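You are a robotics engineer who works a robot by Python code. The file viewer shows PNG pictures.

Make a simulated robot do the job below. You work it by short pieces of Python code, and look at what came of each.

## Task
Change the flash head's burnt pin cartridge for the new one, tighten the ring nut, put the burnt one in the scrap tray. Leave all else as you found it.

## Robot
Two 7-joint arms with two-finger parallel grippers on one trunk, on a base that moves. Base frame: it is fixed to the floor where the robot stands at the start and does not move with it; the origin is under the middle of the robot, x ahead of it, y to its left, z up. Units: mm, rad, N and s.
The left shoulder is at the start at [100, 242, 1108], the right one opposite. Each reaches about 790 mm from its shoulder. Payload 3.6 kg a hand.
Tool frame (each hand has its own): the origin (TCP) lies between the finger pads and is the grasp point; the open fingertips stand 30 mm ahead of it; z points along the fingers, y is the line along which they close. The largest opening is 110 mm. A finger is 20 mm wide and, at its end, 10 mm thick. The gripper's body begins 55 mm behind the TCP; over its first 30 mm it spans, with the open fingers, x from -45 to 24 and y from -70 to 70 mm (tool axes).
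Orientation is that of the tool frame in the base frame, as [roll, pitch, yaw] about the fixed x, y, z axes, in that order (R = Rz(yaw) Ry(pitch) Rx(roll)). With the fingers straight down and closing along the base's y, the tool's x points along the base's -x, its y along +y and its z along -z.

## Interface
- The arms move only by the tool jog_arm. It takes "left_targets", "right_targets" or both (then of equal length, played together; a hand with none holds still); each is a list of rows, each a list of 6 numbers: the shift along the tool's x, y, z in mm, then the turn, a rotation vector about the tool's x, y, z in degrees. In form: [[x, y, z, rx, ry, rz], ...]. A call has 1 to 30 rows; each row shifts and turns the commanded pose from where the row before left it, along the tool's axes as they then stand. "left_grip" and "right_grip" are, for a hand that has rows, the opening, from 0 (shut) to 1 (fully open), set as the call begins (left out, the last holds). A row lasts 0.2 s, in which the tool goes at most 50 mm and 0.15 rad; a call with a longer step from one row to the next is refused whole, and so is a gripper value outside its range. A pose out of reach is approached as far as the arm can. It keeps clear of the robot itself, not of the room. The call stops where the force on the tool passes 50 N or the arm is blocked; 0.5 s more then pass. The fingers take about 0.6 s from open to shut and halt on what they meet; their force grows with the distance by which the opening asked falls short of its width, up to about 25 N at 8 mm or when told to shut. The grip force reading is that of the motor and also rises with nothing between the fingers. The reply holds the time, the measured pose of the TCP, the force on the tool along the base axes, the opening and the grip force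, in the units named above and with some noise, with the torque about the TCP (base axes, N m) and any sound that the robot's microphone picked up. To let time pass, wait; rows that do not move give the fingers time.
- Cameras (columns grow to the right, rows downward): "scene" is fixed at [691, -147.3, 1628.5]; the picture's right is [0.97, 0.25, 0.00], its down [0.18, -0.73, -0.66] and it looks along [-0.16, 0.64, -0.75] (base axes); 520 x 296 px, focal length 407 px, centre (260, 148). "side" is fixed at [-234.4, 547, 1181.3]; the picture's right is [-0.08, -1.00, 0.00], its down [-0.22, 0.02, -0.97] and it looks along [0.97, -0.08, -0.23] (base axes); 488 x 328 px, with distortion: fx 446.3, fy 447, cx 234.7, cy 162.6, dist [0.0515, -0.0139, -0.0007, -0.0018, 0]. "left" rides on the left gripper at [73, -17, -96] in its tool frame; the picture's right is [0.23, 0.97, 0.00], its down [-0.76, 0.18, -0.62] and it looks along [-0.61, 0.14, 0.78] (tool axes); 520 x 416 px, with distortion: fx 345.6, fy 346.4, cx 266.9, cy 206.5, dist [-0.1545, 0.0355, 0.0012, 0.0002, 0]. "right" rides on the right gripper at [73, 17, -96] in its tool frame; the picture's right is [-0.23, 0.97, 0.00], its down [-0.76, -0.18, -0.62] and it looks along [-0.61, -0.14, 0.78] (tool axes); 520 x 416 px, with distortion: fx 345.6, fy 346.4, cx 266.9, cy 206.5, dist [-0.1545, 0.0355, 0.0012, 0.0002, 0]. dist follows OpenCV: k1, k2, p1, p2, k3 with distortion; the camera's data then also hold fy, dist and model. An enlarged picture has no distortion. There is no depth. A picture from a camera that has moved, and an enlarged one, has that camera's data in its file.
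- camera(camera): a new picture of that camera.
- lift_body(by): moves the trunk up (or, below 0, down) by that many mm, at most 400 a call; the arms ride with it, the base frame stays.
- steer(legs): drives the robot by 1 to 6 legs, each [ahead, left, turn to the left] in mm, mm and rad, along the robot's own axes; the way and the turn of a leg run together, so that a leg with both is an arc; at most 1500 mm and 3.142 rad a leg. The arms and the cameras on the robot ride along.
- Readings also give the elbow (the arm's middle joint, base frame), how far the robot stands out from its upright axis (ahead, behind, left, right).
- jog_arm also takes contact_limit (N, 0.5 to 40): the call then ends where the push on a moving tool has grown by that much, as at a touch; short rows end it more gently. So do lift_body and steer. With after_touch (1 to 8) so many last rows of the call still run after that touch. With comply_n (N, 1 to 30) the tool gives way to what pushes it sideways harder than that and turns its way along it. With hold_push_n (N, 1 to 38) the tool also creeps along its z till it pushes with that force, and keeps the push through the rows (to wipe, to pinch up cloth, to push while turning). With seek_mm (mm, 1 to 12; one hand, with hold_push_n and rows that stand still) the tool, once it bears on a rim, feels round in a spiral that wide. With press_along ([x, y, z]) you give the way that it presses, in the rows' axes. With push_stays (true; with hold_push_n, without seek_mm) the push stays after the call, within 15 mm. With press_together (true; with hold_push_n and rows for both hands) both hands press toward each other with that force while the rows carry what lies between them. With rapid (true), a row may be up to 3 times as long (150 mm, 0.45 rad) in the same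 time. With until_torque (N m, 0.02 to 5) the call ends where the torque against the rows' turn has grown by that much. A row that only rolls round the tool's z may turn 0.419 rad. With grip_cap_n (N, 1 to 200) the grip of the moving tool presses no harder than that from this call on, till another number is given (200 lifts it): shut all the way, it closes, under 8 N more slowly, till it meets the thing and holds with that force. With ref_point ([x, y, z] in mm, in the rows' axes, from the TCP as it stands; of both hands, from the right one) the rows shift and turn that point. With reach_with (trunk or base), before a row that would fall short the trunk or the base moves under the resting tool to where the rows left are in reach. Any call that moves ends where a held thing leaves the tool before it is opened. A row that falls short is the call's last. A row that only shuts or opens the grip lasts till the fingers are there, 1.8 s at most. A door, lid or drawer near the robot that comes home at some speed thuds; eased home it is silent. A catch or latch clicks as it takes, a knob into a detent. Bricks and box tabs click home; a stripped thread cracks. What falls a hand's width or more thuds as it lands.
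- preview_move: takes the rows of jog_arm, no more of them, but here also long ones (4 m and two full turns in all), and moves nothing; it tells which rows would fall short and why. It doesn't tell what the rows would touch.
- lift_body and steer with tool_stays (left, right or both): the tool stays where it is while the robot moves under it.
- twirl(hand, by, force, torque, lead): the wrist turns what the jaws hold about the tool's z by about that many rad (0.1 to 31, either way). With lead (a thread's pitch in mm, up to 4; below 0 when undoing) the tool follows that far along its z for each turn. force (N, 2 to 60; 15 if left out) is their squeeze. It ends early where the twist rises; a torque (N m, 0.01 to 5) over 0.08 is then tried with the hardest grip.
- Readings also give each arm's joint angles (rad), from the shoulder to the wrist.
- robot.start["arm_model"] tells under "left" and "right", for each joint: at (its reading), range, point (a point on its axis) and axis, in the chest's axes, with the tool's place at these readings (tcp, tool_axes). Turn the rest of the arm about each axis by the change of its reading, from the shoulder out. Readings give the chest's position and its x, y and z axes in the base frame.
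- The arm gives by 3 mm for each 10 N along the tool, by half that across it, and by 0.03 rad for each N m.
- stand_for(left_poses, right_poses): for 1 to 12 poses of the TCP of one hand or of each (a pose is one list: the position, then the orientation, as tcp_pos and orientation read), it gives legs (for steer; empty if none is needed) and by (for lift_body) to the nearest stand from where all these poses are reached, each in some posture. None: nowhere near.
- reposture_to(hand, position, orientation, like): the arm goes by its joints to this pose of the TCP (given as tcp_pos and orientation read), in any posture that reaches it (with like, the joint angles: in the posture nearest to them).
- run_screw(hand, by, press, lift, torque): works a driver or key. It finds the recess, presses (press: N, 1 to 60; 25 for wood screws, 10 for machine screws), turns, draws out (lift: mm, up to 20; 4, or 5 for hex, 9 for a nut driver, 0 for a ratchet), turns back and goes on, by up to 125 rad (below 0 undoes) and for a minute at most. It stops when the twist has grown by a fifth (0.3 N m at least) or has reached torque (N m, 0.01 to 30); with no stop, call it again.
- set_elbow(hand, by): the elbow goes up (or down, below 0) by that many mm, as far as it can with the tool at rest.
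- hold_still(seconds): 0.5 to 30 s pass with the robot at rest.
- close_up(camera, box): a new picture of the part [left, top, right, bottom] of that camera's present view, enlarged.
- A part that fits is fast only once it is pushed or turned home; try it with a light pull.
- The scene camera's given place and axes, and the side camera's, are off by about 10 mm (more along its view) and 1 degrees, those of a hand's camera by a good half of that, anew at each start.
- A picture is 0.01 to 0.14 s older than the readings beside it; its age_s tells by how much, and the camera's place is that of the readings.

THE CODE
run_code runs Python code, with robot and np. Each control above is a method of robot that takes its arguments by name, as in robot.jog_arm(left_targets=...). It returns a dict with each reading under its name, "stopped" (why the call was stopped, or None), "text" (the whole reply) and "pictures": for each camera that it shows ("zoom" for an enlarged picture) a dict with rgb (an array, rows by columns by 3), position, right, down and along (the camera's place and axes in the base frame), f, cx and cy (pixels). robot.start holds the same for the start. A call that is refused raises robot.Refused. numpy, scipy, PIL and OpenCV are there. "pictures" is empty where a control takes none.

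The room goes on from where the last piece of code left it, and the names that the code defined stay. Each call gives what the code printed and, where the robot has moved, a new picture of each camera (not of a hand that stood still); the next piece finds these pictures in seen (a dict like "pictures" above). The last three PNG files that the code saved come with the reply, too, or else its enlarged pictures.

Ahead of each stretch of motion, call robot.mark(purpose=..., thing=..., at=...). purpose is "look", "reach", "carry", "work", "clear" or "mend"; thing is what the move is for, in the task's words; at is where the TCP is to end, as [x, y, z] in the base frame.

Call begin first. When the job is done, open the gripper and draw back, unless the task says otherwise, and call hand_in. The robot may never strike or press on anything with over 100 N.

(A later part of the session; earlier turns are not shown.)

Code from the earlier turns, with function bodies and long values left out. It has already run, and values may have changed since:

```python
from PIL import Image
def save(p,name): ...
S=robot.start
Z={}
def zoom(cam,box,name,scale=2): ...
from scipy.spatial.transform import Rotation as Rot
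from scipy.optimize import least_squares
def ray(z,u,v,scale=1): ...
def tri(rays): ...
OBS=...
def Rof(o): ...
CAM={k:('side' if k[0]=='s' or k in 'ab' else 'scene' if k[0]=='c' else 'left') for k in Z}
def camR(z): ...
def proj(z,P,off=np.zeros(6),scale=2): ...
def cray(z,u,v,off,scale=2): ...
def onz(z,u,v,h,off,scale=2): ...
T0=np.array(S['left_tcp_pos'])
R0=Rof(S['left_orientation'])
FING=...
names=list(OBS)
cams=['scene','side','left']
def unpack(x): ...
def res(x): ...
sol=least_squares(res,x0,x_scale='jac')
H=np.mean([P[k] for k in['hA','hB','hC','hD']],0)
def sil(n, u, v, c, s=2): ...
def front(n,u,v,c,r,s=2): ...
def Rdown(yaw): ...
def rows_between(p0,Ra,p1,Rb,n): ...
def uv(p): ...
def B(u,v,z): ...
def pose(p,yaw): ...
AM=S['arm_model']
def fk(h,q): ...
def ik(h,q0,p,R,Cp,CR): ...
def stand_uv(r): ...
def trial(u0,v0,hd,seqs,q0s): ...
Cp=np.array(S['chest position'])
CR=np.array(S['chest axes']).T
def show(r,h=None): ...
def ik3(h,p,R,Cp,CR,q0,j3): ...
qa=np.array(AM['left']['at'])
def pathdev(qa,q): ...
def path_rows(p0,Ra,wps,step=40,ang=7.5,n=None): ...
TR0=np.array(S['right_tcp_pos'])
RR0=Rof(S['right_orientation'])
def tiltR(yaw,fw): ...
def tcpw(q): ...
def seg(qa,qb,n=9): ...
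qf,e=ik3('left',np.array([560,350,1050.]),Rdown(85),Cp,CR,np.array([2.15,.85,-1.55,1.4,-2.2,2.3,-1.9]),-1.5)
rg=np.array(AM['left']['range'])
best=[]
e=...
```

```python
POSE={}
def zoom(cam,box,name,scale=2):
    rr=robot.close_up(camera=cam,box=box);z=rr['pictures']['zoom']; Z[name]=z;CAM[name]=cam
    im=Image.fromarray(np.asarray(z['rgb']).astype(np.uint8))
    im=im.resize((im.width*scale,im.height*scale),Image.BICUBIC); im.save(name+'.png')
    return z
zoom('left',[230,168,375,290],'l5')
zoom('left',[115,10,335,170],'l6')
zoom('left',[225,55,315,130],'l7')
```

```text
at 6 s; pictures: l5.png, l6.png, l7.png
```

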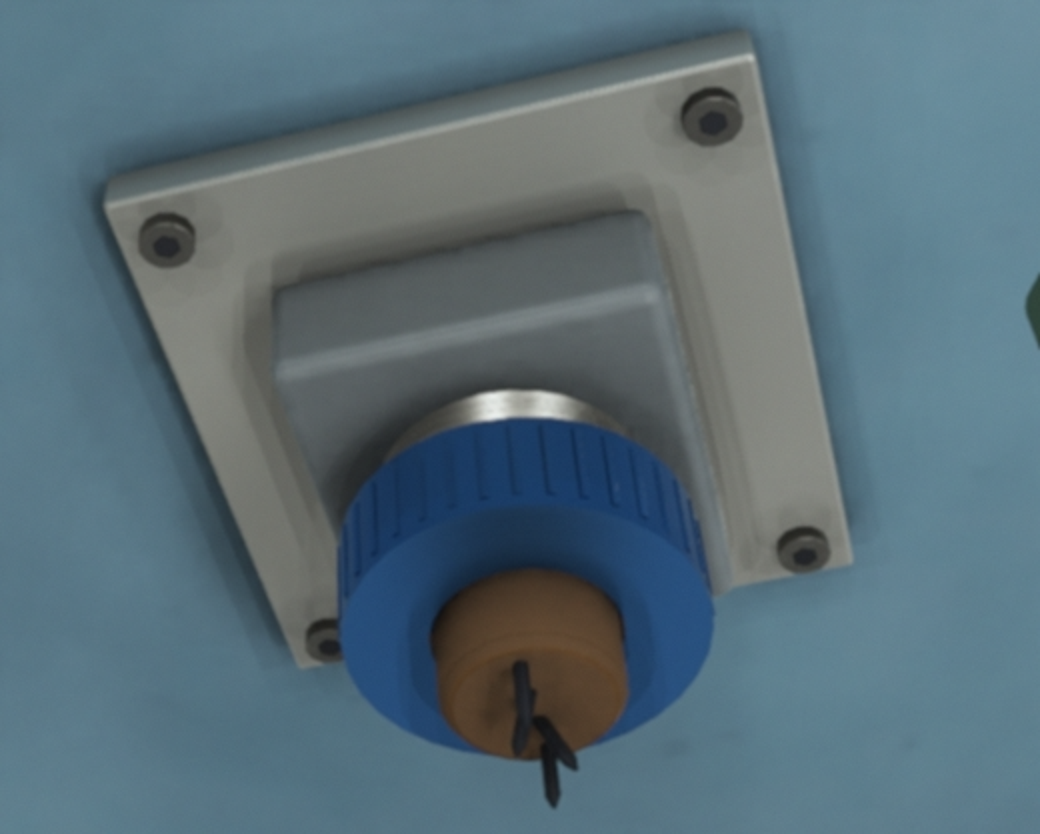

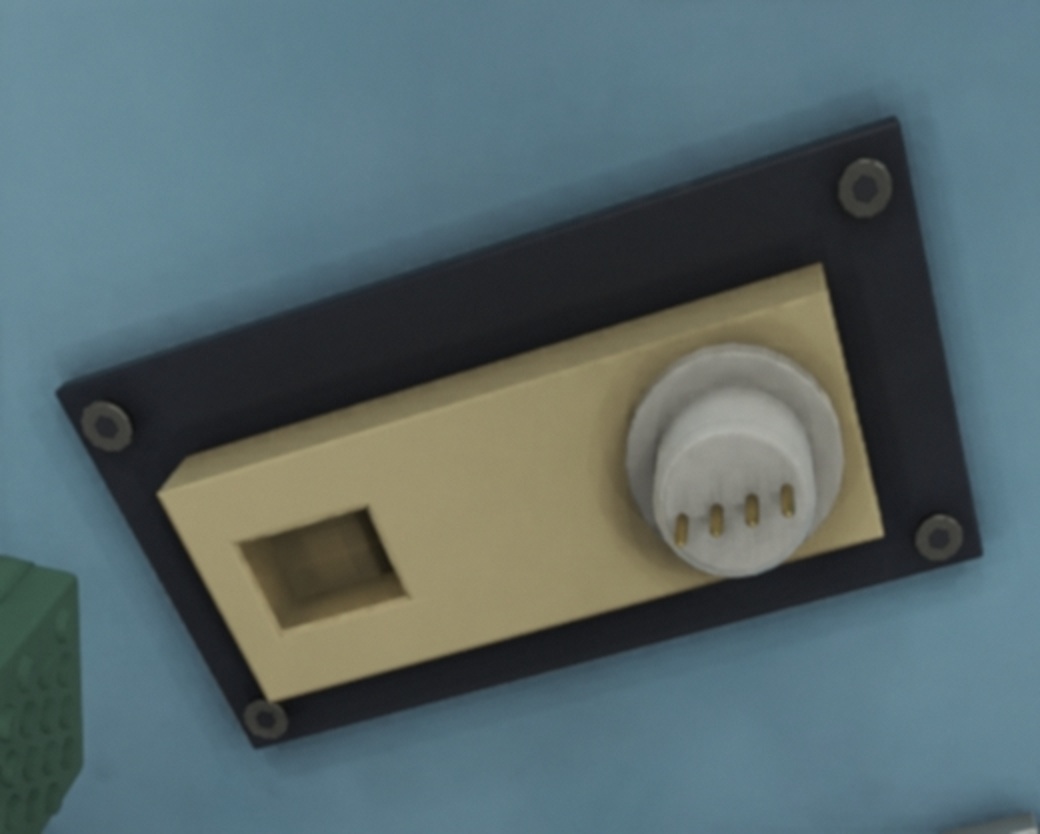

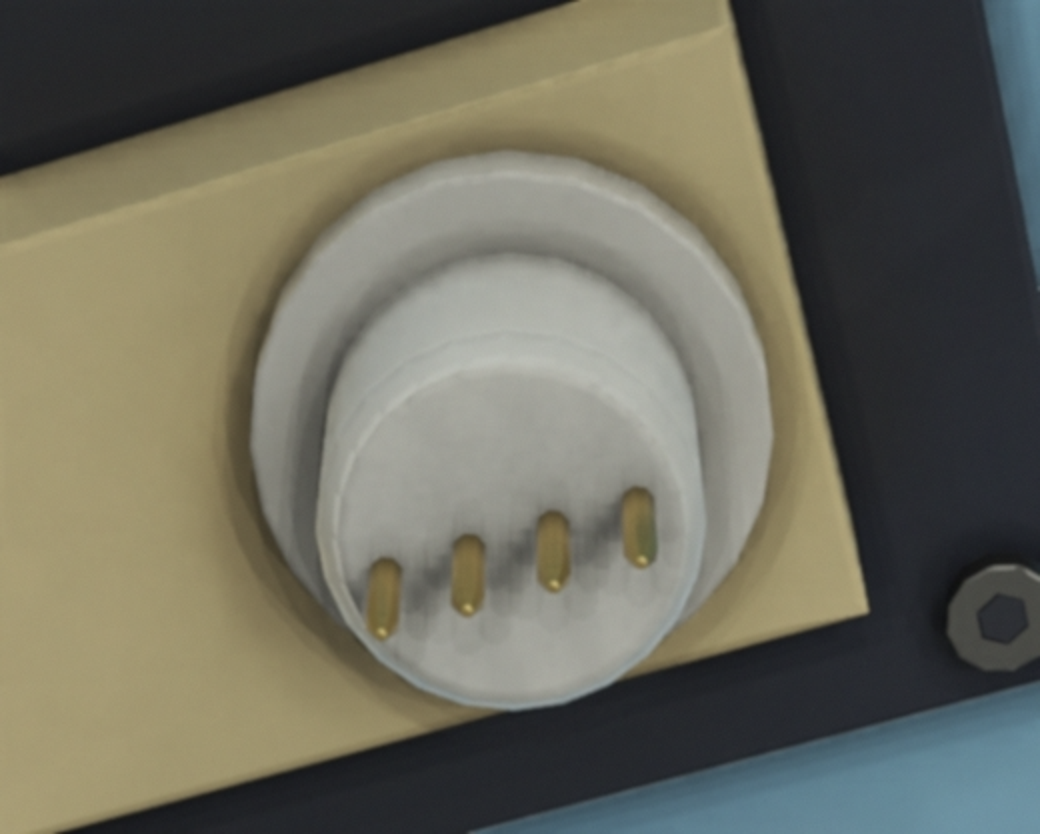

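```python
OBS['hC'].append(('l5',166,245,2));OBS['hD'].append(('l5',713,121,2));OBS['hA'].append(('l5',804,554,2));OBS['hB'].append(('l5',330,645,2))
OBS['pin1'].append(('l5',554,806,2));OBS['pin4'].append(('l5',518,753,2))
OBS['kC'].append(('l6',106,427,2));OBS['kD'].append(('l6',865,189,2));OBS['kA'].append(('l6',939,538,2));OBS['kB'].append(('l6',265,720,2))
OBS['pk1'].append(('l6',411,596,2));OBS['pk2'].append(('l6',282,630,2));OBS['pk3'].append(('l6',238,541,2));OBS['pk4'].append(('l6',369,506,2))
OBS['np1'].append(('l6',789,516,2));OBS['np4'].append(('l6',681,545,2))
sol=least_squares(res,sol.x,x_scale='jac');OFF,fg,P=unpack(sol.x)
print(sol.cost,fg)
for c in cams: print(c,OFF[c][:3].round(1),np.degrees(OFF[c][3:]).round(2))
for k in names: print(k,P[k].round(1))
print('head',np.mean([P[k] for k in['hA','hB','hC','hD']],0))
d=B(-410,-10,0)[:2]-[0.2,4.8];t=np.radians(14.7)+.003
leg=Rot.from_euler('z',-t/2+.003).as_matrix()[:2,:2]@d;print(leg,t)
robot.mark(purpose='reach',thing='ring nut',at=B(38,-18,1087).tolist())
r=robot.steer(legs=[[float(leg[0]),float(leg[1]),float(t)]]);show(r)
print(uv(list(r['robot x, y, heading'][:2])+[0]))
```

```text
128.0308270161348 [ 9.64388119 56.1302145  29.72802242]
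scene [-3.   0.7 35.8] [ 0.64 -0.66 -0.11]
side [-6.3 -0.7 -3.9] [-0.14 -0.03  0.35]
left [ 3.9 -5.3  4.7] [-0.25 -0.37 -0.66]
hA [438.3 543.4 860.3]
hB [514.2 578.8 860.3]
hC [553.4 493.5 860.4]
hD [477.4 458.1 860.5]
kA [511.2 384.6 859.4]
kB [641.4 444.7 859.4]
kD [537.7 326.6 859.4]
pin1 [491.9 527.  933.2]
pin4 [499.2 511.5 934.7]
np1 [545.  365.3 908.4]
np4 [561.3 372.8 908.4]
pk1 [609.5 405.1 874.3]
pk2 [633.9 415.7 874.3]
pk3 [641.4 399.  874.4]
pk4 [617.3 388.  874.4]
kC [668.  386.8 859.4]
t1 [695.4 694.2 883.9]
t2 [805.8 751.8 883.8]
t3 [853.7 658.9 885.2]
t4 [743.8 600.5 885.1]
head [495.83942537 518.45826832 860.35886196]
[173.88392545 314.3708581 ] 0.2595634000431664
stopped: None t 9.4
left [ 591.3  811.1 1049.7] uv 203.9 227.7 yaw_b 74.8 tilt [-0.01 -0.18] F [-0.5, -1.0, 0.3] T [0.0, -0.01, -0.01] w 110.1 g 0.0 q [ 2.04  0.91 -1.52  1.44 -2.3   2.31 -1.96] el [ -22.  393. 1163.]
right [ 550.4  513.2 1087.4] uv 42.2 -25.8 yaw_b -10.17 tilt [-0.05 -0.05] F [0.3, -0.9, -0.5] T [0.03, 0.02, -0.03] w 110.2 g 0.0 q [ 2.28 -0.01 -1.61  1.41 -1.72  1.96 -2.37] el [ -75. -289. 1256.]
trunk travel left (down, up): [-226.0, 537.0] | robot x, y, heading: [135.4, 333.3, 0.253] | stands out: [630.0, 319.0, 534.0, 296.0] | chest position: [215.1, 353.0, 1112.3]
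[-410.  -16.    0.]
at 9 s; pictures: scene, right, left, side
```

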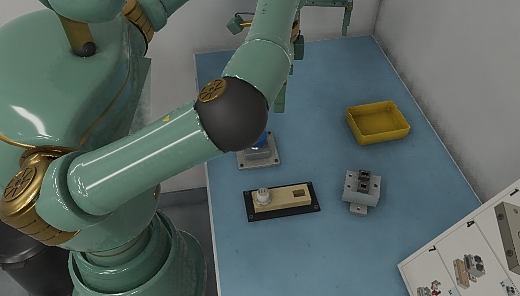

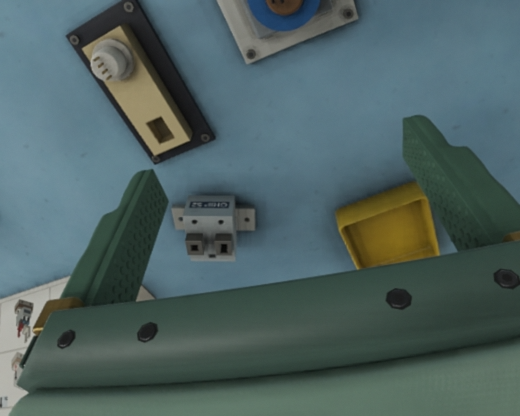

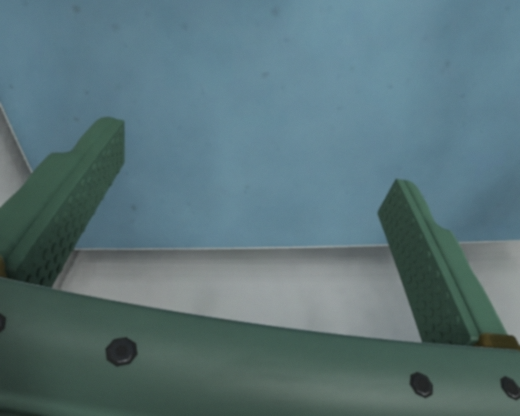

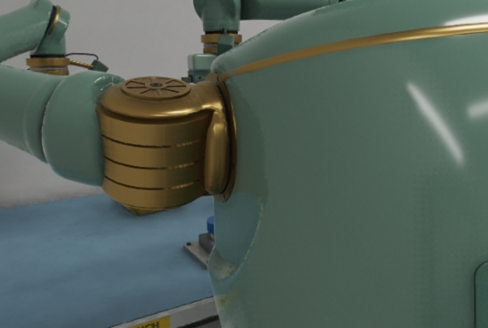

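```python
rD=r
zoom('right',[40,0,245,170],'r1')
zoom('right',[215,0,365,80],'r2')
zoom('right',[90,150,200,240],'r3')
```

```text
at 9 s; pictures: r1.png, r2.png, r3.png
```

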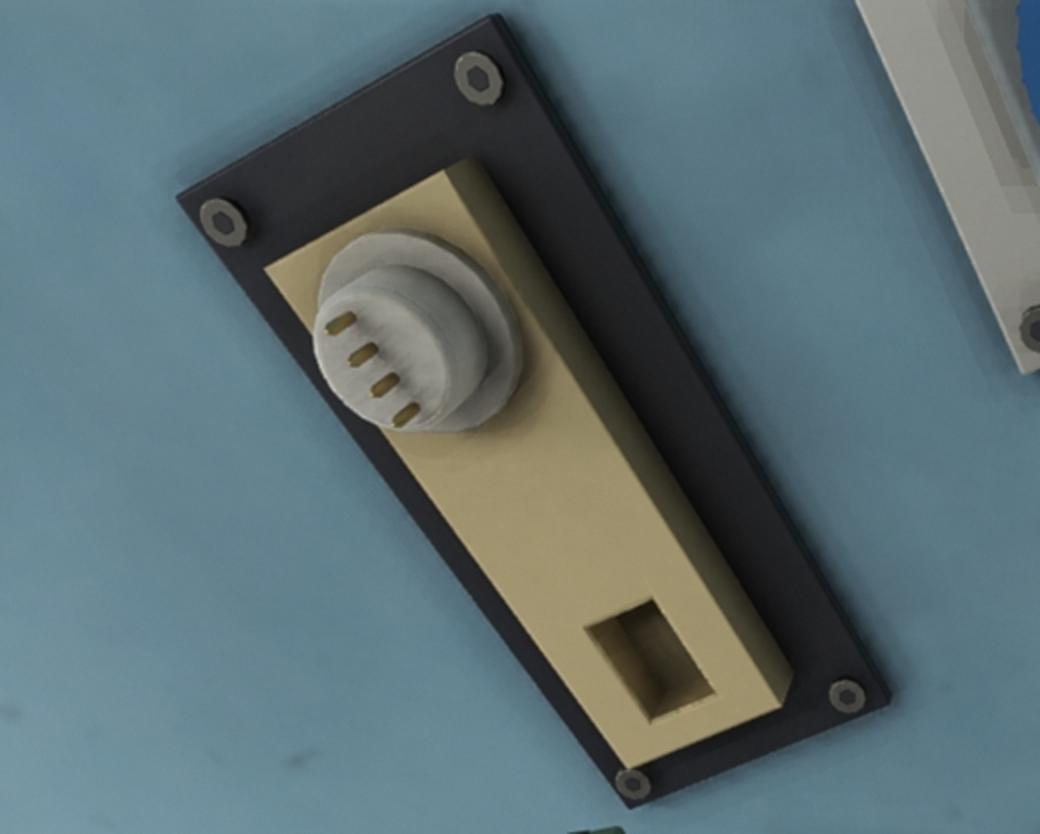

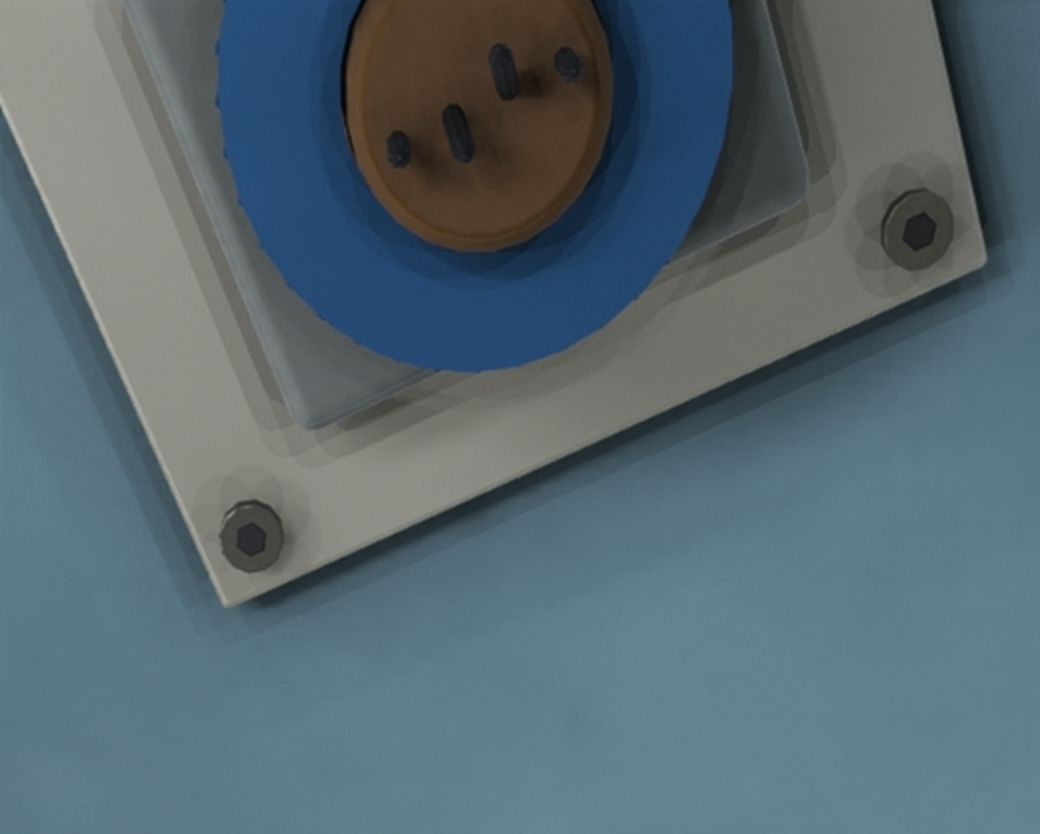

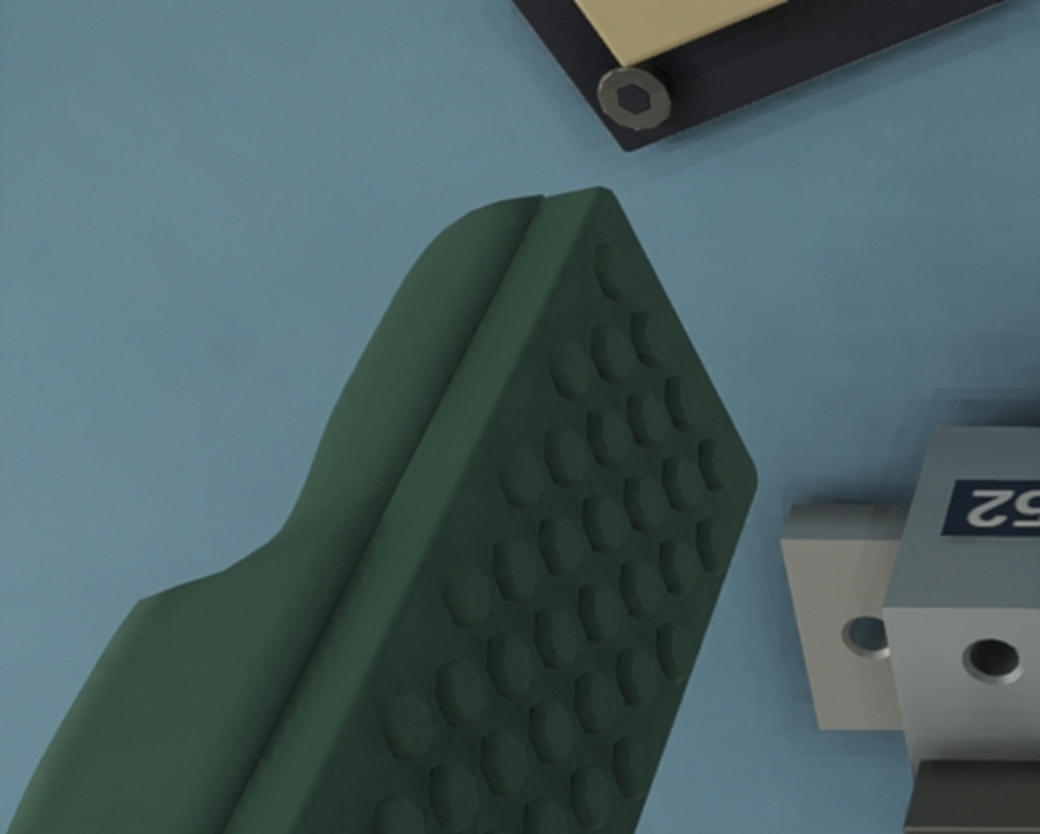

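```python
zoom('right',[370,100,480,190],'r4')
zoom('right',[325,170,455,275],'r5')
for i in range(6):
    rr=robot.camera(camera='right');p=rr['pictures']['right'];print(p['position'],p['along'],p['right'],[k for k in rr if 'tcp' in k])
```

```text
[ 475.1  510.6 1184.1] [ 0.6242  0.0146 -0.7812] [-2.460e-02  9.997e-01 -9.000e-04] []
[ 475.1  510.6 1184.1] [ 0.6242  0.0146 -0.7812] [-2.460e-02  9.997e-01 -9.000e-04] []
[ 475.1  510.6 1184.1] [ 0.6242  0.0146 -0.7812] [-2.460e-02  9.997e-01 -9.000e-04] []
[ 475.1  510.6 1184.1] [ 0.6242  0.0146 -0.7812] [-2.460e-02  9.997e-01 -9.000e-04] []
[ 475.1  510.6 1184.1] [ 0.6242  0.0146 -0.7812] [-2.460e-02  9.997e-01 -9.000e-04] []
[ 475.1  510.6 1184.1] [ 0.6242  0.0146 -0.7812] [-2.460e-02  9.997e-01 -9.000e-04] []
at 9 s; pictures: r4.png, r5.png
```

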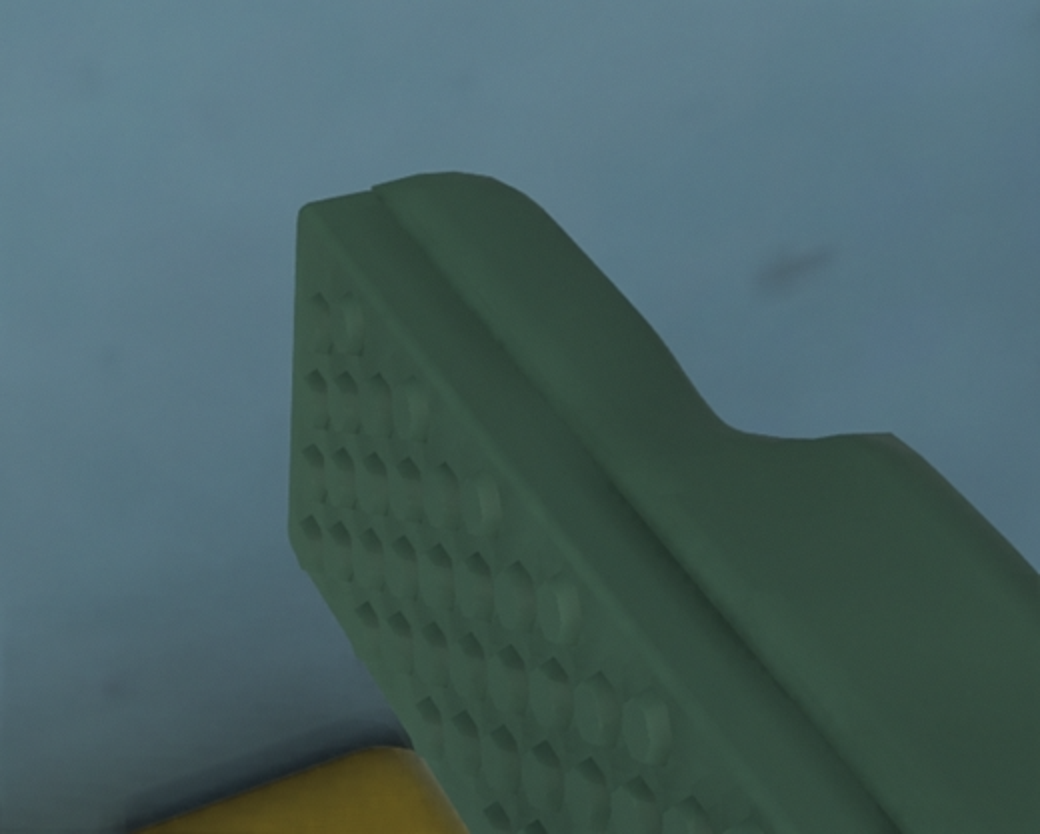

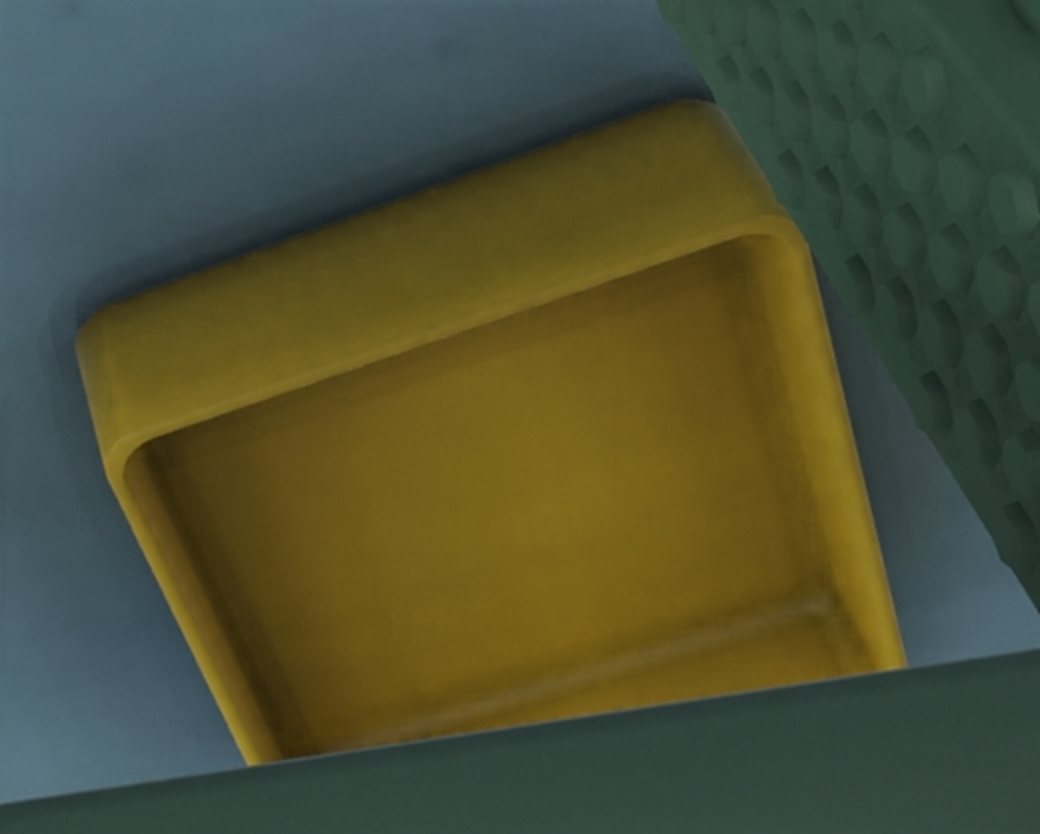

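```python
for k,o in {'kA':('r1',478,79),'kD':('r1',223,222),'kB':('r1',846,696),'kC':('r1',632,783),'pk1':('r1',654,598),'pk2':('r1',717,693),'pk3':('r1',650,724),'pk4':('r1',584,628),'np1':('r1',327,331),'np4':('r1',393,425),'hC':('r2',251,540),'hB':('r2',919,231),'t1':('r5',790,222),'t4':('r5',117,452)}.items(): OBS[k].append(o+(2,))
TD=np.array(rD['right_tcp_pos']);RD=Rof(rD['right_orientation'])
print('mount',RD.T@(Z['r1']['position']-TD),(RD.T@camR(Z['r1'])).T.round(4))
print('mountL',R0.T@(Z['l1']['position']-T0),(R0.T@camR(Z['l1'])).T.round(4))
FING2=[(n,u,v,ab,T0,R0,110.1) for n,u,v,ab in FING]+[('r3',607,185,(1,-1),TD,RD,110.2),('r3',759,480,(-1,-1),TD,RD,110.2),('r4',298,205,(1,1),TD,RD,110.2),('r4',288,538,(-1,1),TD,RD,110.2)]
PRE=set(k for k in Z if CAM[k]!='right')
cams=['scene','side','left','right']
PLANES=[['hA','hB','hC','hD'],['kA','kB','kC','kD'],['pk1','pk2','pk3','pk4']]
def shot(n): return (CAM[n],)+tuple(np.round(Z[n]['position'],1))
def BA(verbose=True,sp=.4,sr=.0017):
    global OFF,P,SH,fg,GO
    names=list(OBS);shots=sorted({shot(o[0]) for k in names for o in OBS[k] if CAM[o[0]] in('left','right')})
    ns=len(shots)
    def un(x):
        off={c:x[6*i:6*i+6] for i,c in enumerate(cams)}
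        return off,x[24:27],x[27:30],{s:x[30+6*i:36+6*i] for i,s in enumerate(shots)},{k:x[30+6*ns+3*i:33+6*ns+3*i] for i,k in enumerate(names)}
    byimg={}
    for k in names:
        for n,u,v,s in OBS[k]: byimg.setdefault((n,s),[]).append((k,u,v))
    def f(x,det=False):
        off,fg,g,sh,P=un(x);r=[];D={}
        for c in cams:
            s=(3.5,.007) if c in('left','right') else (9,.013)
            r+=[off[c][:3]/s[0],off[c][3:]/s[1]]
        for s in shots: r+=[sh[s][:3]/sp,sh[s][3:]/sr]
        r+=[g/[4,4,.008]]
        Rg=Rot.from_euler('z',g[2]).as_matrix()
        for (n,s),L in byimg.items():
            X=np.array([P[k] for k,_,_ in L])
            if n in PRE: X=(X-H)@Rg.T+H+[g[0],g[1],0]
            e=proj(Z[n],X,off[CAM[n]]+sh.get(shot(n),0),s)-np.array([(u,v) for _,u,v in L])
            w=np.array([8 if k[0]=='t' else 3 if k[:2] in('pi','np') else 1.5 for k,_,_ in L])*(1.5 if n in PRE else 1)
            r+=[(e/w[:,None]).ravel()];D[n]=[(k,*np.round(ee,1).tolist()) for (k,_,_),ee in zip(L,e)]
        for n,u,v,(a,b),T,R,w in FING2:
            p=T+R@np.array([a*fg[0],b*(fg[1]+w/2),fg[2]]);e=proj(Z[n],p,off[CAM[n]])[0]-[u,v]
            r+=[e/3];D.setdefault(n+'f',[]).append(np.round(e,1).tolist())
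        r+=[[(fg[0]-9.7)/.5,(fg[1]-.6)/.6,(fg[2]-30)/.4]]
        for gg in PLANES:
            z=np.array([P[k][2] for k in gg]);r+=[(z-z.mean())/.1]
        return D if det else np.concatenate(r)
    x0=np.concatenate([OFF.get(c,np.zeros(6)) for c in cams]+[[9.7,.6,30],np.zeros(3+6*ns)]+[P[k] for k in names])
    s=least_squares(f,x0,x_scale='jac',max_nfev=15);OFF,fg,GO,SH,P=un(s.x)
    C=np.linalg.inv(s.jac.T@s.jac);sd=un(np.sqrt(np.diag(C)))
    print('cost',round(s.cost,1),'n',len(s.fun)-len(x0),'fg',fg.round(2),'g',GO.round(3))
    for c in cams: print(c,OFF[c][:3].round(1),np.degrees(OFF[c][3:]).round(2),'sd',sd[0][c][:3].round(1))
    if verbose:
        for n,d in f(s.x,True).items(): print(n,d)
    for k in SH: print(k[0],np.array(k[1:]),SH[k][:3].round(1),np.degrees(SH[k][3:]).round(2))
    Hc=np.mean([P[k] for k in['hA','hB','hC','hD']],0);print('head',Hc.round(2),'sd',sd[4]['hB'].round(2),'spare',((P['np1']+P['np4'])/2).round(2))
    for a,b in[('hA','hB'),('hD','hC'),('hD','hA'),('kA','kB'),('kD','kC'),('pk1','pk2'),('pk4','pk1'),('np1','np4')]:
        d=P[b]-P[a];print(a,b,np.linalg.norm(d).round(1),np.degrees(np.arctan2(d[1],d[0])).round(2),end='; ')
    print();return Hc
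Hc=BA()
```

```text
mount [ 73.6406651  16.3174002 -96.6360952] [[-2.270e-01  9.739e-01  1.000e-04]
 [-7.603e-01 -1.771e-01 -6.250e-01]
 [-6.086e-01 -1.420e-01  7.807e-01]]
mountL [ 73.38942869 -17.47264709 -96.53703103] [[ 0.2278  0.9737  0.002 ]
 [-0.7612  0.1794 -0.6232]
 [-0.6072  0.1404  0.782 ]]
cost 44.2 n 134 fg [ 9.67  0.95 29.93] g [-0.76  -1.189 -0.002]
scene [-3.   0.1 33.7] [ 0.63 -0.65  0.  ] sd [3.4 3.3 2.9]
side [-6.  -0.2 -3.4] [-0.14 -0.06  0.51] sd [1.2 1.  2.1]
left [ 3.5 -5.5  4.9] [-0.33 -0.25 -0.5 ] sd [0.4 0.4 0.9]
right [-4.7 -0.6 -7.5] [-0.08  0.4   0.07] sd [0.8 0.7 0.9]
c1 [('hA', 0.0, -0.5), ('hB', -0.4, -1.0), ('hC', 0.6, 1.1), ('hD', 0.7, 1.1), ('pin1', 0.0, 0.8)]
a [('hA', 0.7, 0.4)]
l1 [('hA', -0.8, 0.1), ('hB', 0.8, 0.4), ('hD', 1.4, -1.0), ('pin1', -1.5, -1.2), ('pin4', 3.7, 5.8)]
l5 [('hA', -0.1, 1.3), ('hB', -0.3, 1.5), ('hC', -0.4, -0.2), ('hD', 0.0, 0.5), ('pin1', -1.0, 2.3), ('pin4', 7.9, -14.4)]
s1 [('hB', 0.9, 0.2), ('hD', 0.4, 0.7), ('pin1', -0.5, 0.8), ('pin4', -6.8, -7.6)]
r2 [('hB', -0.5, -0.0), ('hC', 0.3, -0.4)]
l2 [('hD', -1.1, 0.8), ('kA', -1.7, -1.7), ('kB', 0.5, 1.1), ('np4', -0.7, 0.2), ('pk1', -0.2, -0.4), ('pk2', 2.0, 1.9), ('pk3', -0.9, -0.7), ('pk4', -0.3, -1.8)]
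c2 [('kA', 1.0, -0.2), ('kB', -0.8, 0.1), ('kD', 0.1, -0.8), ('np1', 0.1, 0.8), ('np4', 0.4, 1.4), ('pk1', 0.9, -1.1), ('pk2', -3.7, 1.2), ('pk3', 0.3, 0.4), ('pk4', 1.3, -1.3), ('kC', -0.1, 0.2)]
s2 [('kA', 0.0, 0.1), ('kB', 1.1, -1.0), ('kD', -0.1, -0.1), ('np1', 0.1, 0.1), ('np4', 1.4, -0.4), ('pk1', 0.9, 0.1), ('pk2', -0.8, -0.7), ('pk3', -0.5, 0.6), ('pk4', -0.4, 1.6)]
l6 [('kA', 0.9, 0.6), ('kB', 1.1, -0.9), ('kD', 1.8, -1.2), ('np1', 1.2, 0.6), ('np4', 0.2, 1.5), ('pk1', -1.7, 2.0), ('pk2', -0.9, 1.7), ('pk3', -3.5, 1.5), ('pk4', -1.4, -1.6), ('kC', 1.2, -1.1)]
r1 [('kA', 0.7, 0.5), ('kB', 0.8, 0.5), ('kD', 0.5, 0.6), ('np1', 0.1, 0.5), ('np4', 0.8, -0.3), ('pk1', -0.8, -0.8), ('pk2', -1.8, 1.0), ('pk3', -0.3, -2.0), ('pk4', 0.2, -0.7), ('kC', 0.7, 0.7)]
c3 [('t1', -0.3, -1.7), ('t2', 0.0, -0.1), ('t3', -0.5, 1.7), ('t4', -1.3, -3.6)]
s4 [('t1', -2.7, -0.8), ('t2', 0.0, 0.0), ('t3', -1.0, -1.2), ('t4', -1.9, 3.0)]
r5 [('t1', -1.3, -0.3), ('t4', -1.5, 0.9)]
l3f [[1.6, -0.0], [1.2, 0.7]]
l4f [[-2.4, -1.4], [-0.7, -0.5]]
s5f [[-0.0, 0.7], [0.4, -1.4], [-0.4, 1.1]]
r3f [[-0.6, 2.2], [-1.0, -1.2]]
r4f [[0.3, -1.5], [1.1, 1.1]]
left [ 138.9  563.  1218.8] [ 0.1  0.  -0.1] [0.   0.02 0.02]
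left [ 569.8  276.2 1145.3] [-0.1  0.1 -0.3] [-0.04 -0.04 -0.04]
right [ 475.1  510.6 1184.1] [-0.  -0.2  0.3] [0.02 0.03 0.03]
head [496.44 520.36 860.38] sd [0.99 0.93 0.81] spare [553.87 370.91 907.81]
hA hB 83.9 24.92; hD hC 84.1 24.71; hD hA 93.8 114.63; kA kB 143.7 24.7; kD kC 143.8 24.71; pk1 pk2 26.4 23.9; pk4 pk1 18.9 114.35; np1 np4 18.0 24.57;
at 9 s; pictures: none, as the robot has not moved
```

```python
H0=H.copy()
from scipy.spatial.transform import Slerp
from scipy.interpolate import PchipInterpolator
LAST={'r':rD}
def cur(h):
    r=LAST['r'];return np.array(r[h+'_tcp_pos'],float),Rof(r[h+'_orientation'])
def Rb(y): return Rdown(24.7+y)
def curve(p0,R0,wps,R1,n=None,vmax=36,amax=7,rot=(0,1),round_=25):
    # polyline with rounded corners, eased in and out; turning between the fractions rot of the way
    pts=[np.array(p0,float)]+[np.array(w,float) for w in wps];d=[pts[0]]
    for i in range(1,len(pts)-1):
        a,b,c=pts[i-1],pts[i],pts[i+1];k1=min(round_,.48*np.linalg.norm(a-b));k2=min(round_,.48*np.linalg.norm(c-b))
        s=b+(a-b)/np.linalg.norm(a-b)*k1;e=b+(c-b)/np.linalg.norm(c-b)*k2
        d+=[(1-t)**2*s+2*t*(1-t)*b+t*t*e for t in np.linspace(0,1,9)]
    d=np.array(d+[pts[-1]]);L=np.r_[0,np.cumsum(np.linalg.norm(np.diff(d,axis=0),axis=1))+1e-9]
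    rv=Rot.from_matrix(R0.T@R1).as_rotvec();ang=np.degrees(np.linalg.norm(rv))/(rot[1]-rot[0])
    if n is None: n=int(max(2,np.ceil(1.3*L[-1]/vmax),np.ceil(1.3*ang/amax)))
    t=np.linspace(0,1,n+1);s=.4*t+.6*(3*t*t-2*t**3)
    ps=np.stack([np.interp(s*L[-1],L,d[:,k]) for k in range(3)],1)
    Rs=[R0@Rot.from_rotvec(rv*np.clip((a-rot[0])/(rot[1]-rot[0]),0,1)).as_matrix() for a in s]
    return [[float(x) for x in np.r_[Rs[i].T@(ps[i+1]-ps[i]),np.degrees(Rot.from_matrix(Rs[i].T@Rs[i+1]).as_rotvec())]] for i in range(n)]
def go(h,wps,R1=None,grip=None,opts={},**kw):
    p,R=cur(h);rows=curve(p,R,wps,R if R1 is None else R1,**kw)
    a={h+'_targets':rows};a.update(opts)
    if grip is not None: a[h+'_grip']=grip
    r=robot.jog_arm(**a);LAST['r']=r;show(r,h);return r
def at(p,z): return np.array([p[0],p[1],z],float)
robot.mark(purpose='reach',thing='ring nut',at=at(Hc,922).tolist())
r=go('right',[at(Hc,985)],Rb(-90),grip=75/110)
```

```text
stopped: None t 12.7
right [495.7 521.1 983.5] uv -4.2 4.2 yaw_b -89.82 tilt [-0.23  0.02] F [0.0, -0.2, 0.2] T [0.0, -0.02, 0.04] w 75.0 g 0.0 q [ 2.02 -0.04 -1.58  1.66 -1.94  1.86 -0.65] el [ -50. -281. 1179.]
right joints allow a turn about the tool's z of: [4.014, -2.269] | trunk travel left (down, up): [-226.0, 537.0] | robot x, y, heading: [135.4, 333.1, 0.253] | stands out: [631.0, 319.0, 535.0, 297.0] | chest position: [214.8, 353.7, 1112.4]
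at 13 s; pictures: scene, right, side
```

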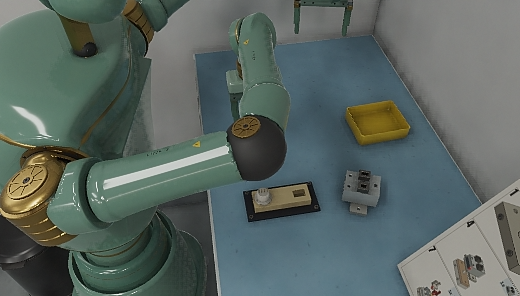

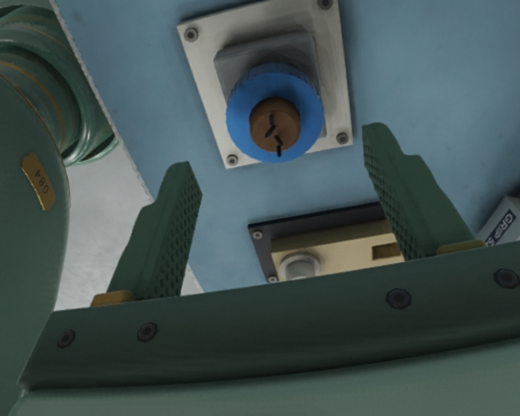

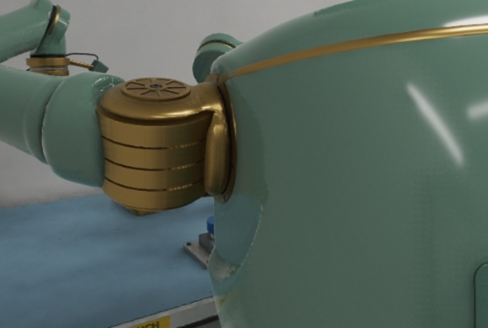

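```python
rH=r
zoom('right',[165,0,370,178],'r6')
zoom('right',[235,195,420,300],'r7')
zoom('right',[210,55,340,170],'r8')
def pred(n,keys=None):
    for k in(keys or P):
        q=proj(Z[n],P[k],OFF[CAM[n]])[0]
        if 0<q[0]<1040 and 0<q[1]<834: print(n,k,q.round())
pred('r6');pred('r7');pred('r8')
```

```text
r6 hA [170. 177.]
r6 hB [784.  14.]
r6 hC [847. 661.]
r6 hD [364. 758.]
r6 pin1 [536. 596.]
r6 pin4 [569. 735.]
r7 kA [121. 342.]
r7 kB [1018.  191.]
r7 kD [202. 585.]
r7 np1 [308. 683.]
r7 np4 [424. 667.]
r7 pk1 [750. 405.]
r7 pk2 [920. 380.]
r7 pk3 [918. 460.]
r7 pk4 [753. 484.]
r7 kC [998. 466.]
r8 hC [991. 611.]
r8 hD [215. 767.]
r8 pin1 [491. 507.]
r8 pin4 [544. 731.]
at 13 s; pictures: r6.png, r7.png, r8.png
```

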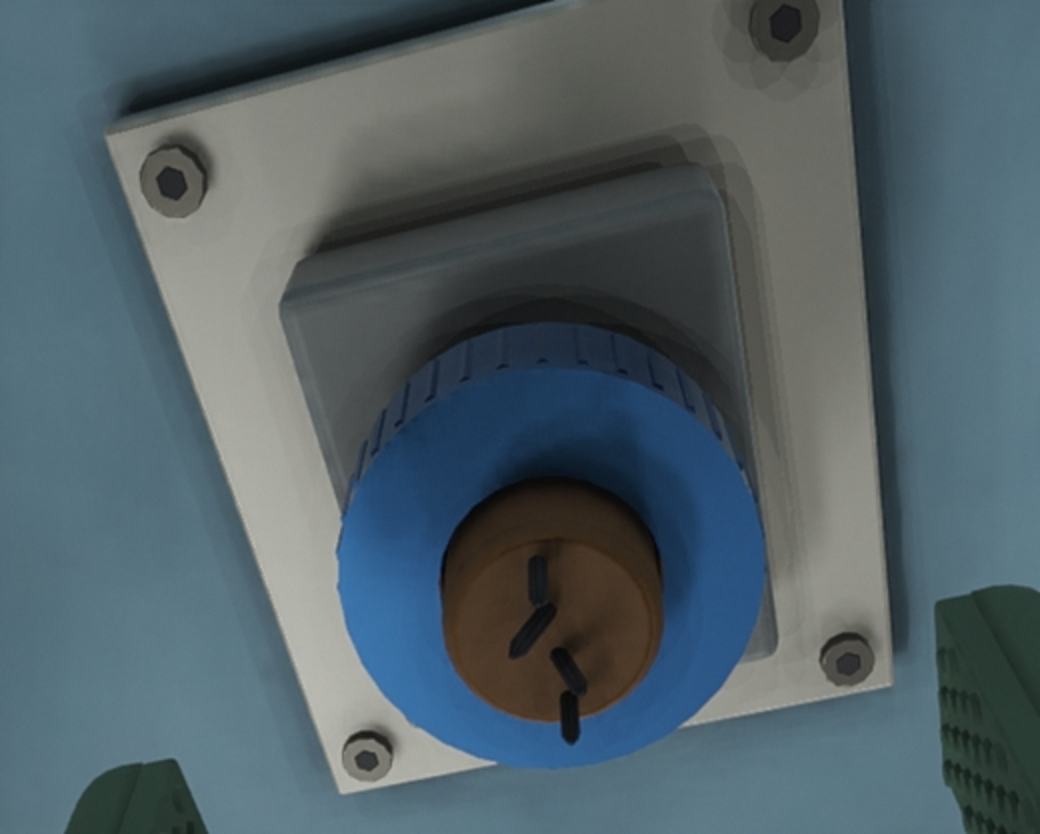

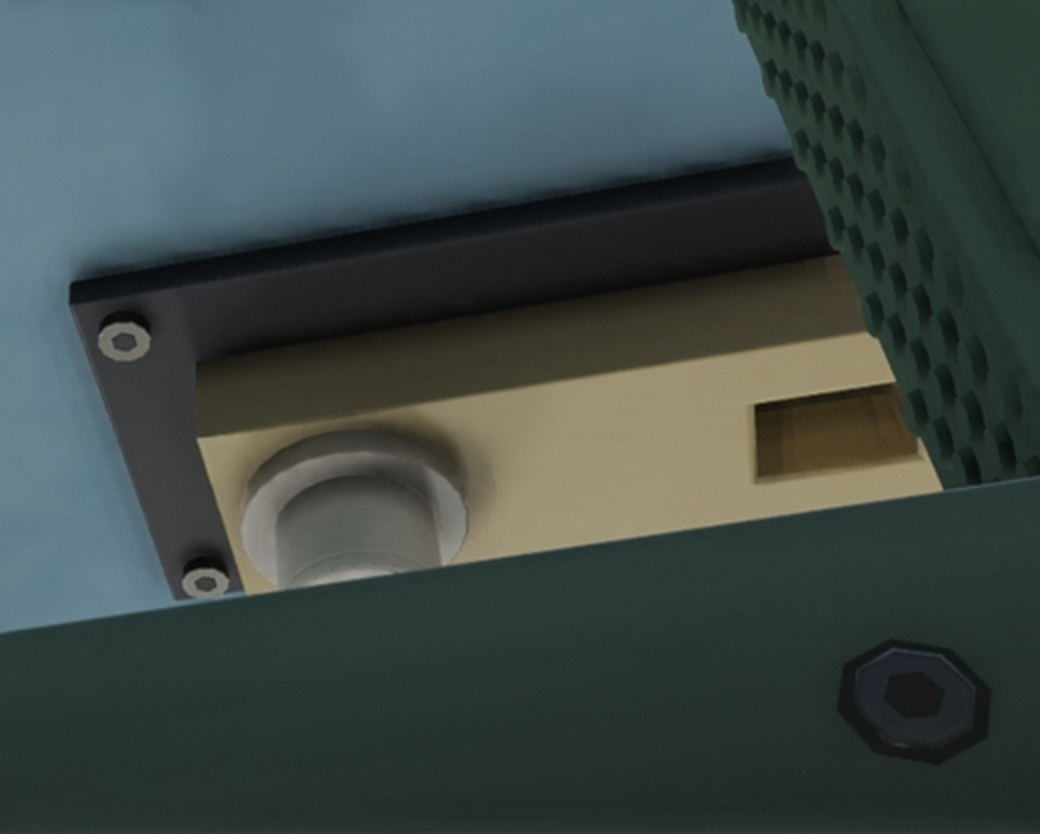

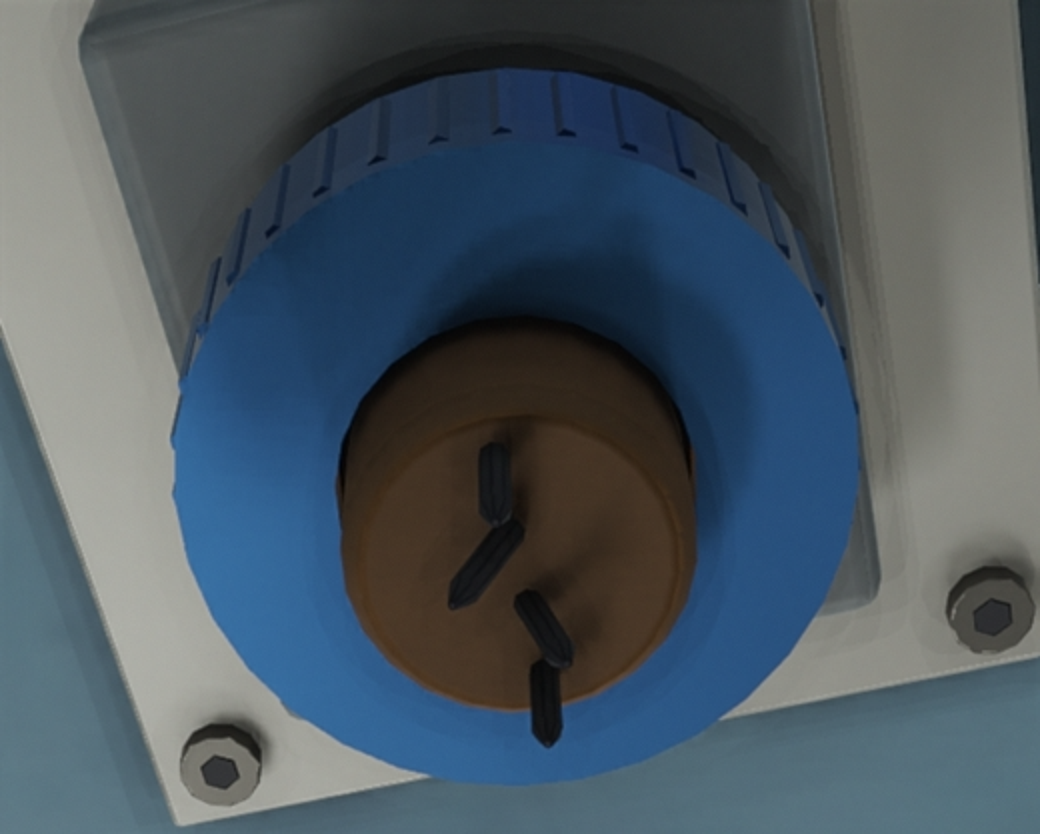

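```python
for k,o in [('hA',('r6',171,183)),('hB',('r6',786,23)),('hC',('r6',848,663)),('hD',('r6',366,760)),('kA',('r7',124,342)),('kD',('r7',205,583)),('pk1',('r7',752,404)),('pk4',('r7',754,484)),('pk3',('r7',919,456)),('hC',('r8',992,616)),('hD',('r8',220,772)),('pin4',('r8',547,745))]: OBS[k].append(o+(2,))
OBS['pin4']=[o for o in OBS['pin4'] if o[0]!='l5']
Hc=BA(False)
def offs(n): return OFF[CAM[n]]+SH.get(shot(n),0)
def wray(n,u,v,s=2):
    o,d=cray(Z[n],u,v,offs(n),s)
    if n in PRE:
        Rg=Rot.from_euler('z',GO[2]).as_matrix();o=Rg.T@(o-H-[GO[0],GO[1],0])+H;d=Rg.T@d
    return o,d
def wz(n,u,v,h,s=2):
    o,d=wray(n,u,v,s);return o+d*(h-o[2])/d[2]
def sil(n,u,v,c,s=2):
    o,d=wray(n,u,v,s);t=((c[:2]-o[:2])@d[:2])/(d[:2]@d[:2]);p=o+t*d
    return round(float((d[0]*(p-c)[1]-d[1]*(p-c)[0])/np.linalg.norm(d[:2])),1),round(float(p[2]),1)
def front(n,u,v,c,r,s=2):
    o,d=wray(n,u,v,s);a=d[:2]@d[:2];b=2*(o[:2]-c[:2])@d[:2];cc=(o[:2]-c[:2])@(o[:2]-c[:2])-r*r
    return round(float((o+(-b-np.sqrt(b*b-4*a*cc))/(2*a)*d)[2]),1)
print('nut',sil('s1',267,255,Hc),sil('s1',649,252,Hc),sil('c1',351,180,Hc),sil('c1',622,172,Hc),sil('r8',174,450,Hc),sil('r8',859,440,Hc))
print('body',sil('s1',361,190,Hc),sil('s1',551,190,Hc),sil('r8',340,540,Hc),sil('r8',697,530,Hc),'neck',sil('s1',312,430,Hc),sil('s1',608,425,Hc))
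print('nut top',front('s1',458,305,Hc,27),'bot',front('s1',458,427,Hc,27),'neck bot',front('s1',458,491,Hc,21),'body top',front('s1',456,180,Hc,12.5))
N=(P['np1']+P['np4'])/2
print('fl bot',front('s2',607,392,N,18.8),'fl top',front('s2',607,366,N,18.8),'top',front('s2',609,238,N,12.3),'pk',P['pk1'][2],N)
print('table',tri([wray('c2',128,559),wray('s2',963,528)]))
def circ(pts):
    pts=np.array(pts)[:,:2];A=np.c_[2*pts,np.ones(len(pts))];s=np.linalg.lstsq(A,(pts**2).sum(1),rcond=None)[0];r=np.sqrt(s[2]+s[:2]@s[:2])
    return s[:2].round(2),round(r,2),np.std(np.linalg.norm(pts-s[:2],axis=1)).round(2)
print(circ([wz('r8',u,v,909.3) for u,v in[(510,140),(175,470),(859,450),(520,785),(300,718),(720,718),(270,245),(750,225)]]))
```

```text
cost 36.5 n 156 fg [ 9.71  1.07 29.93] g [-1.426 -0.267 -0.003]
scene [-2.5  0.5 32.2] [ 0.67 -0.69  0.07] sd [3.4 3.2 2.7]
side [-6.  -0.1 -3.5] [-0.15 -0.06  0.59] sd [1.1 1.  1.9]
left [ 3.3 -5.5  4.6] [-0.35 -0.18 -0.42] sd [0.4 0.4 0.8]
right [-4.8 -1.  -7.9] [-0.26  0.41  0.08] sd [0.5 0.4 0.8]
left [ 138.9  563.  1218.8] [ 0.1 -0.1 -0.1] [0.   0.02 0.02]
left [ 569.8  276.2 1145.3] [-0.2  0.2 -0.3] [-0.05 -0.05 -0.01]
right [ 475.1  510.6 1184.1] [-0.2 -0.3  0.5] [ 0.03 -0.02 -0.02]
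right [ 481.   593.6 1080.2] [-0.1 -0.1 -0.3] [ 0.   -0.    0.03]
head [496.84 519.73 860.47] sd [0.5  0.55 0.74] spare [554.45 370.21 907.56]
hA hB 84.1 24.8; hD hC 84.1 24.75; hD hA 94.0 114.72; kA kB 144.0 24.69; kD kC 144.0 24.67; pk1 pk2 26.4 23.87; pk4 pk1 19.0 114.13; np1 np4 18.0 24.49; 
nut (27.1, 907.7) (-27.4, 906.9) (27.1, 908.6) (-27.4, 908.9) (-26.7, 917.5) (26.3, 922.4)
body (13.5, 916.9) (-13.5, 916.3) (-13.5, 920.7) (13.4, 922.5) neck (21.3, 880.7) (-21.3, 880.5)
nut top 909.5 bot 891.5 neck bot 879.5 body top 922.5
fl bot 873.9 fl top 878.1 top 896.5 pk 873.4096853367344 [554.44813904 370.2068177  907.55997466]
table (array([534.9287606 , 317.89888479, 849.67837517]), [0.0, 0.0])
(array([496.87, 519.68]), np.float64(26.96), np.float64(0.08))
at 13 s; pictures: none, as the robot has not moved
```

```python
HC=np.array([496.85,519.7,0])
r=go('right',[at(HC,924.5)],Rb(-90),vmax=20)
```

```text
stopped: None t 14.1
right [497.5 518.9 925. ] uv -3.5 1.4 yaw_b -90.17 tilt [ 0.11 -0.01] F [-0.1, -0.3, 0.2] T [-0.03, -0.03, 0.05] w 75.0 g 0.1 q [ 1.92 -0.04 -1.66  1.69 -2.01  1.76 -0.57] el [ -41. -283. 1142.]
right joints allow a turn about the tool's z of: [4.014, -2.443] | trunk travel left (down, up): [-226.0, 537.0] | robot x, y, heading: [135.4, 333.1, 0.253] | stands out: [631.0, 319.0, 535.0, 297.0] | chest position: [214.8, 353.7, 1112.4]
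at 14 s; pictures: scene, right, side
```

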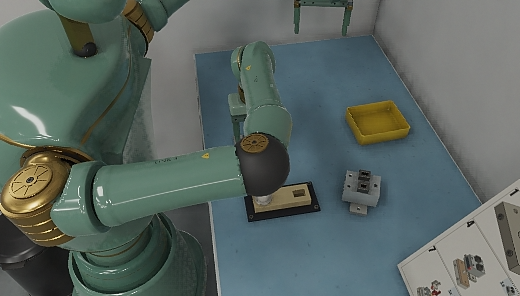

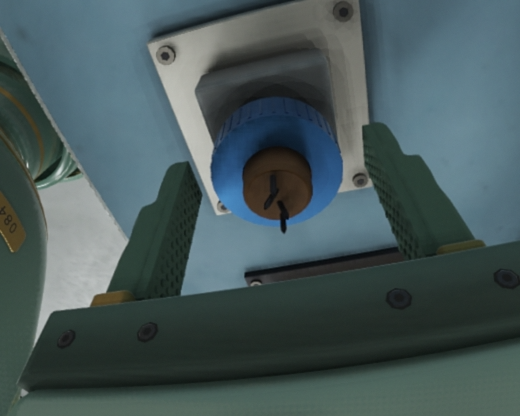

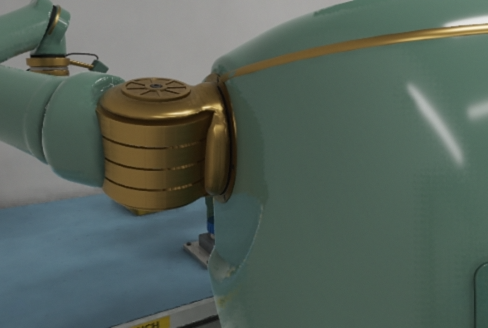

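```python
rG=r
zoom('right',[140,0,385,235],'r9')
zoom('right',[195,85,360,240],'r10')
pred('r9',['hA','hB','hC','hD','pin4'])
```

```text
r9 hA [186. 218.]
r9 hB [804.  56.]
r9 hC [848. 653.]
r9 hD [394. 739.]
r9 pin4 [591. 822.]
at 14 s; pictures: r9.png, r10.png
```

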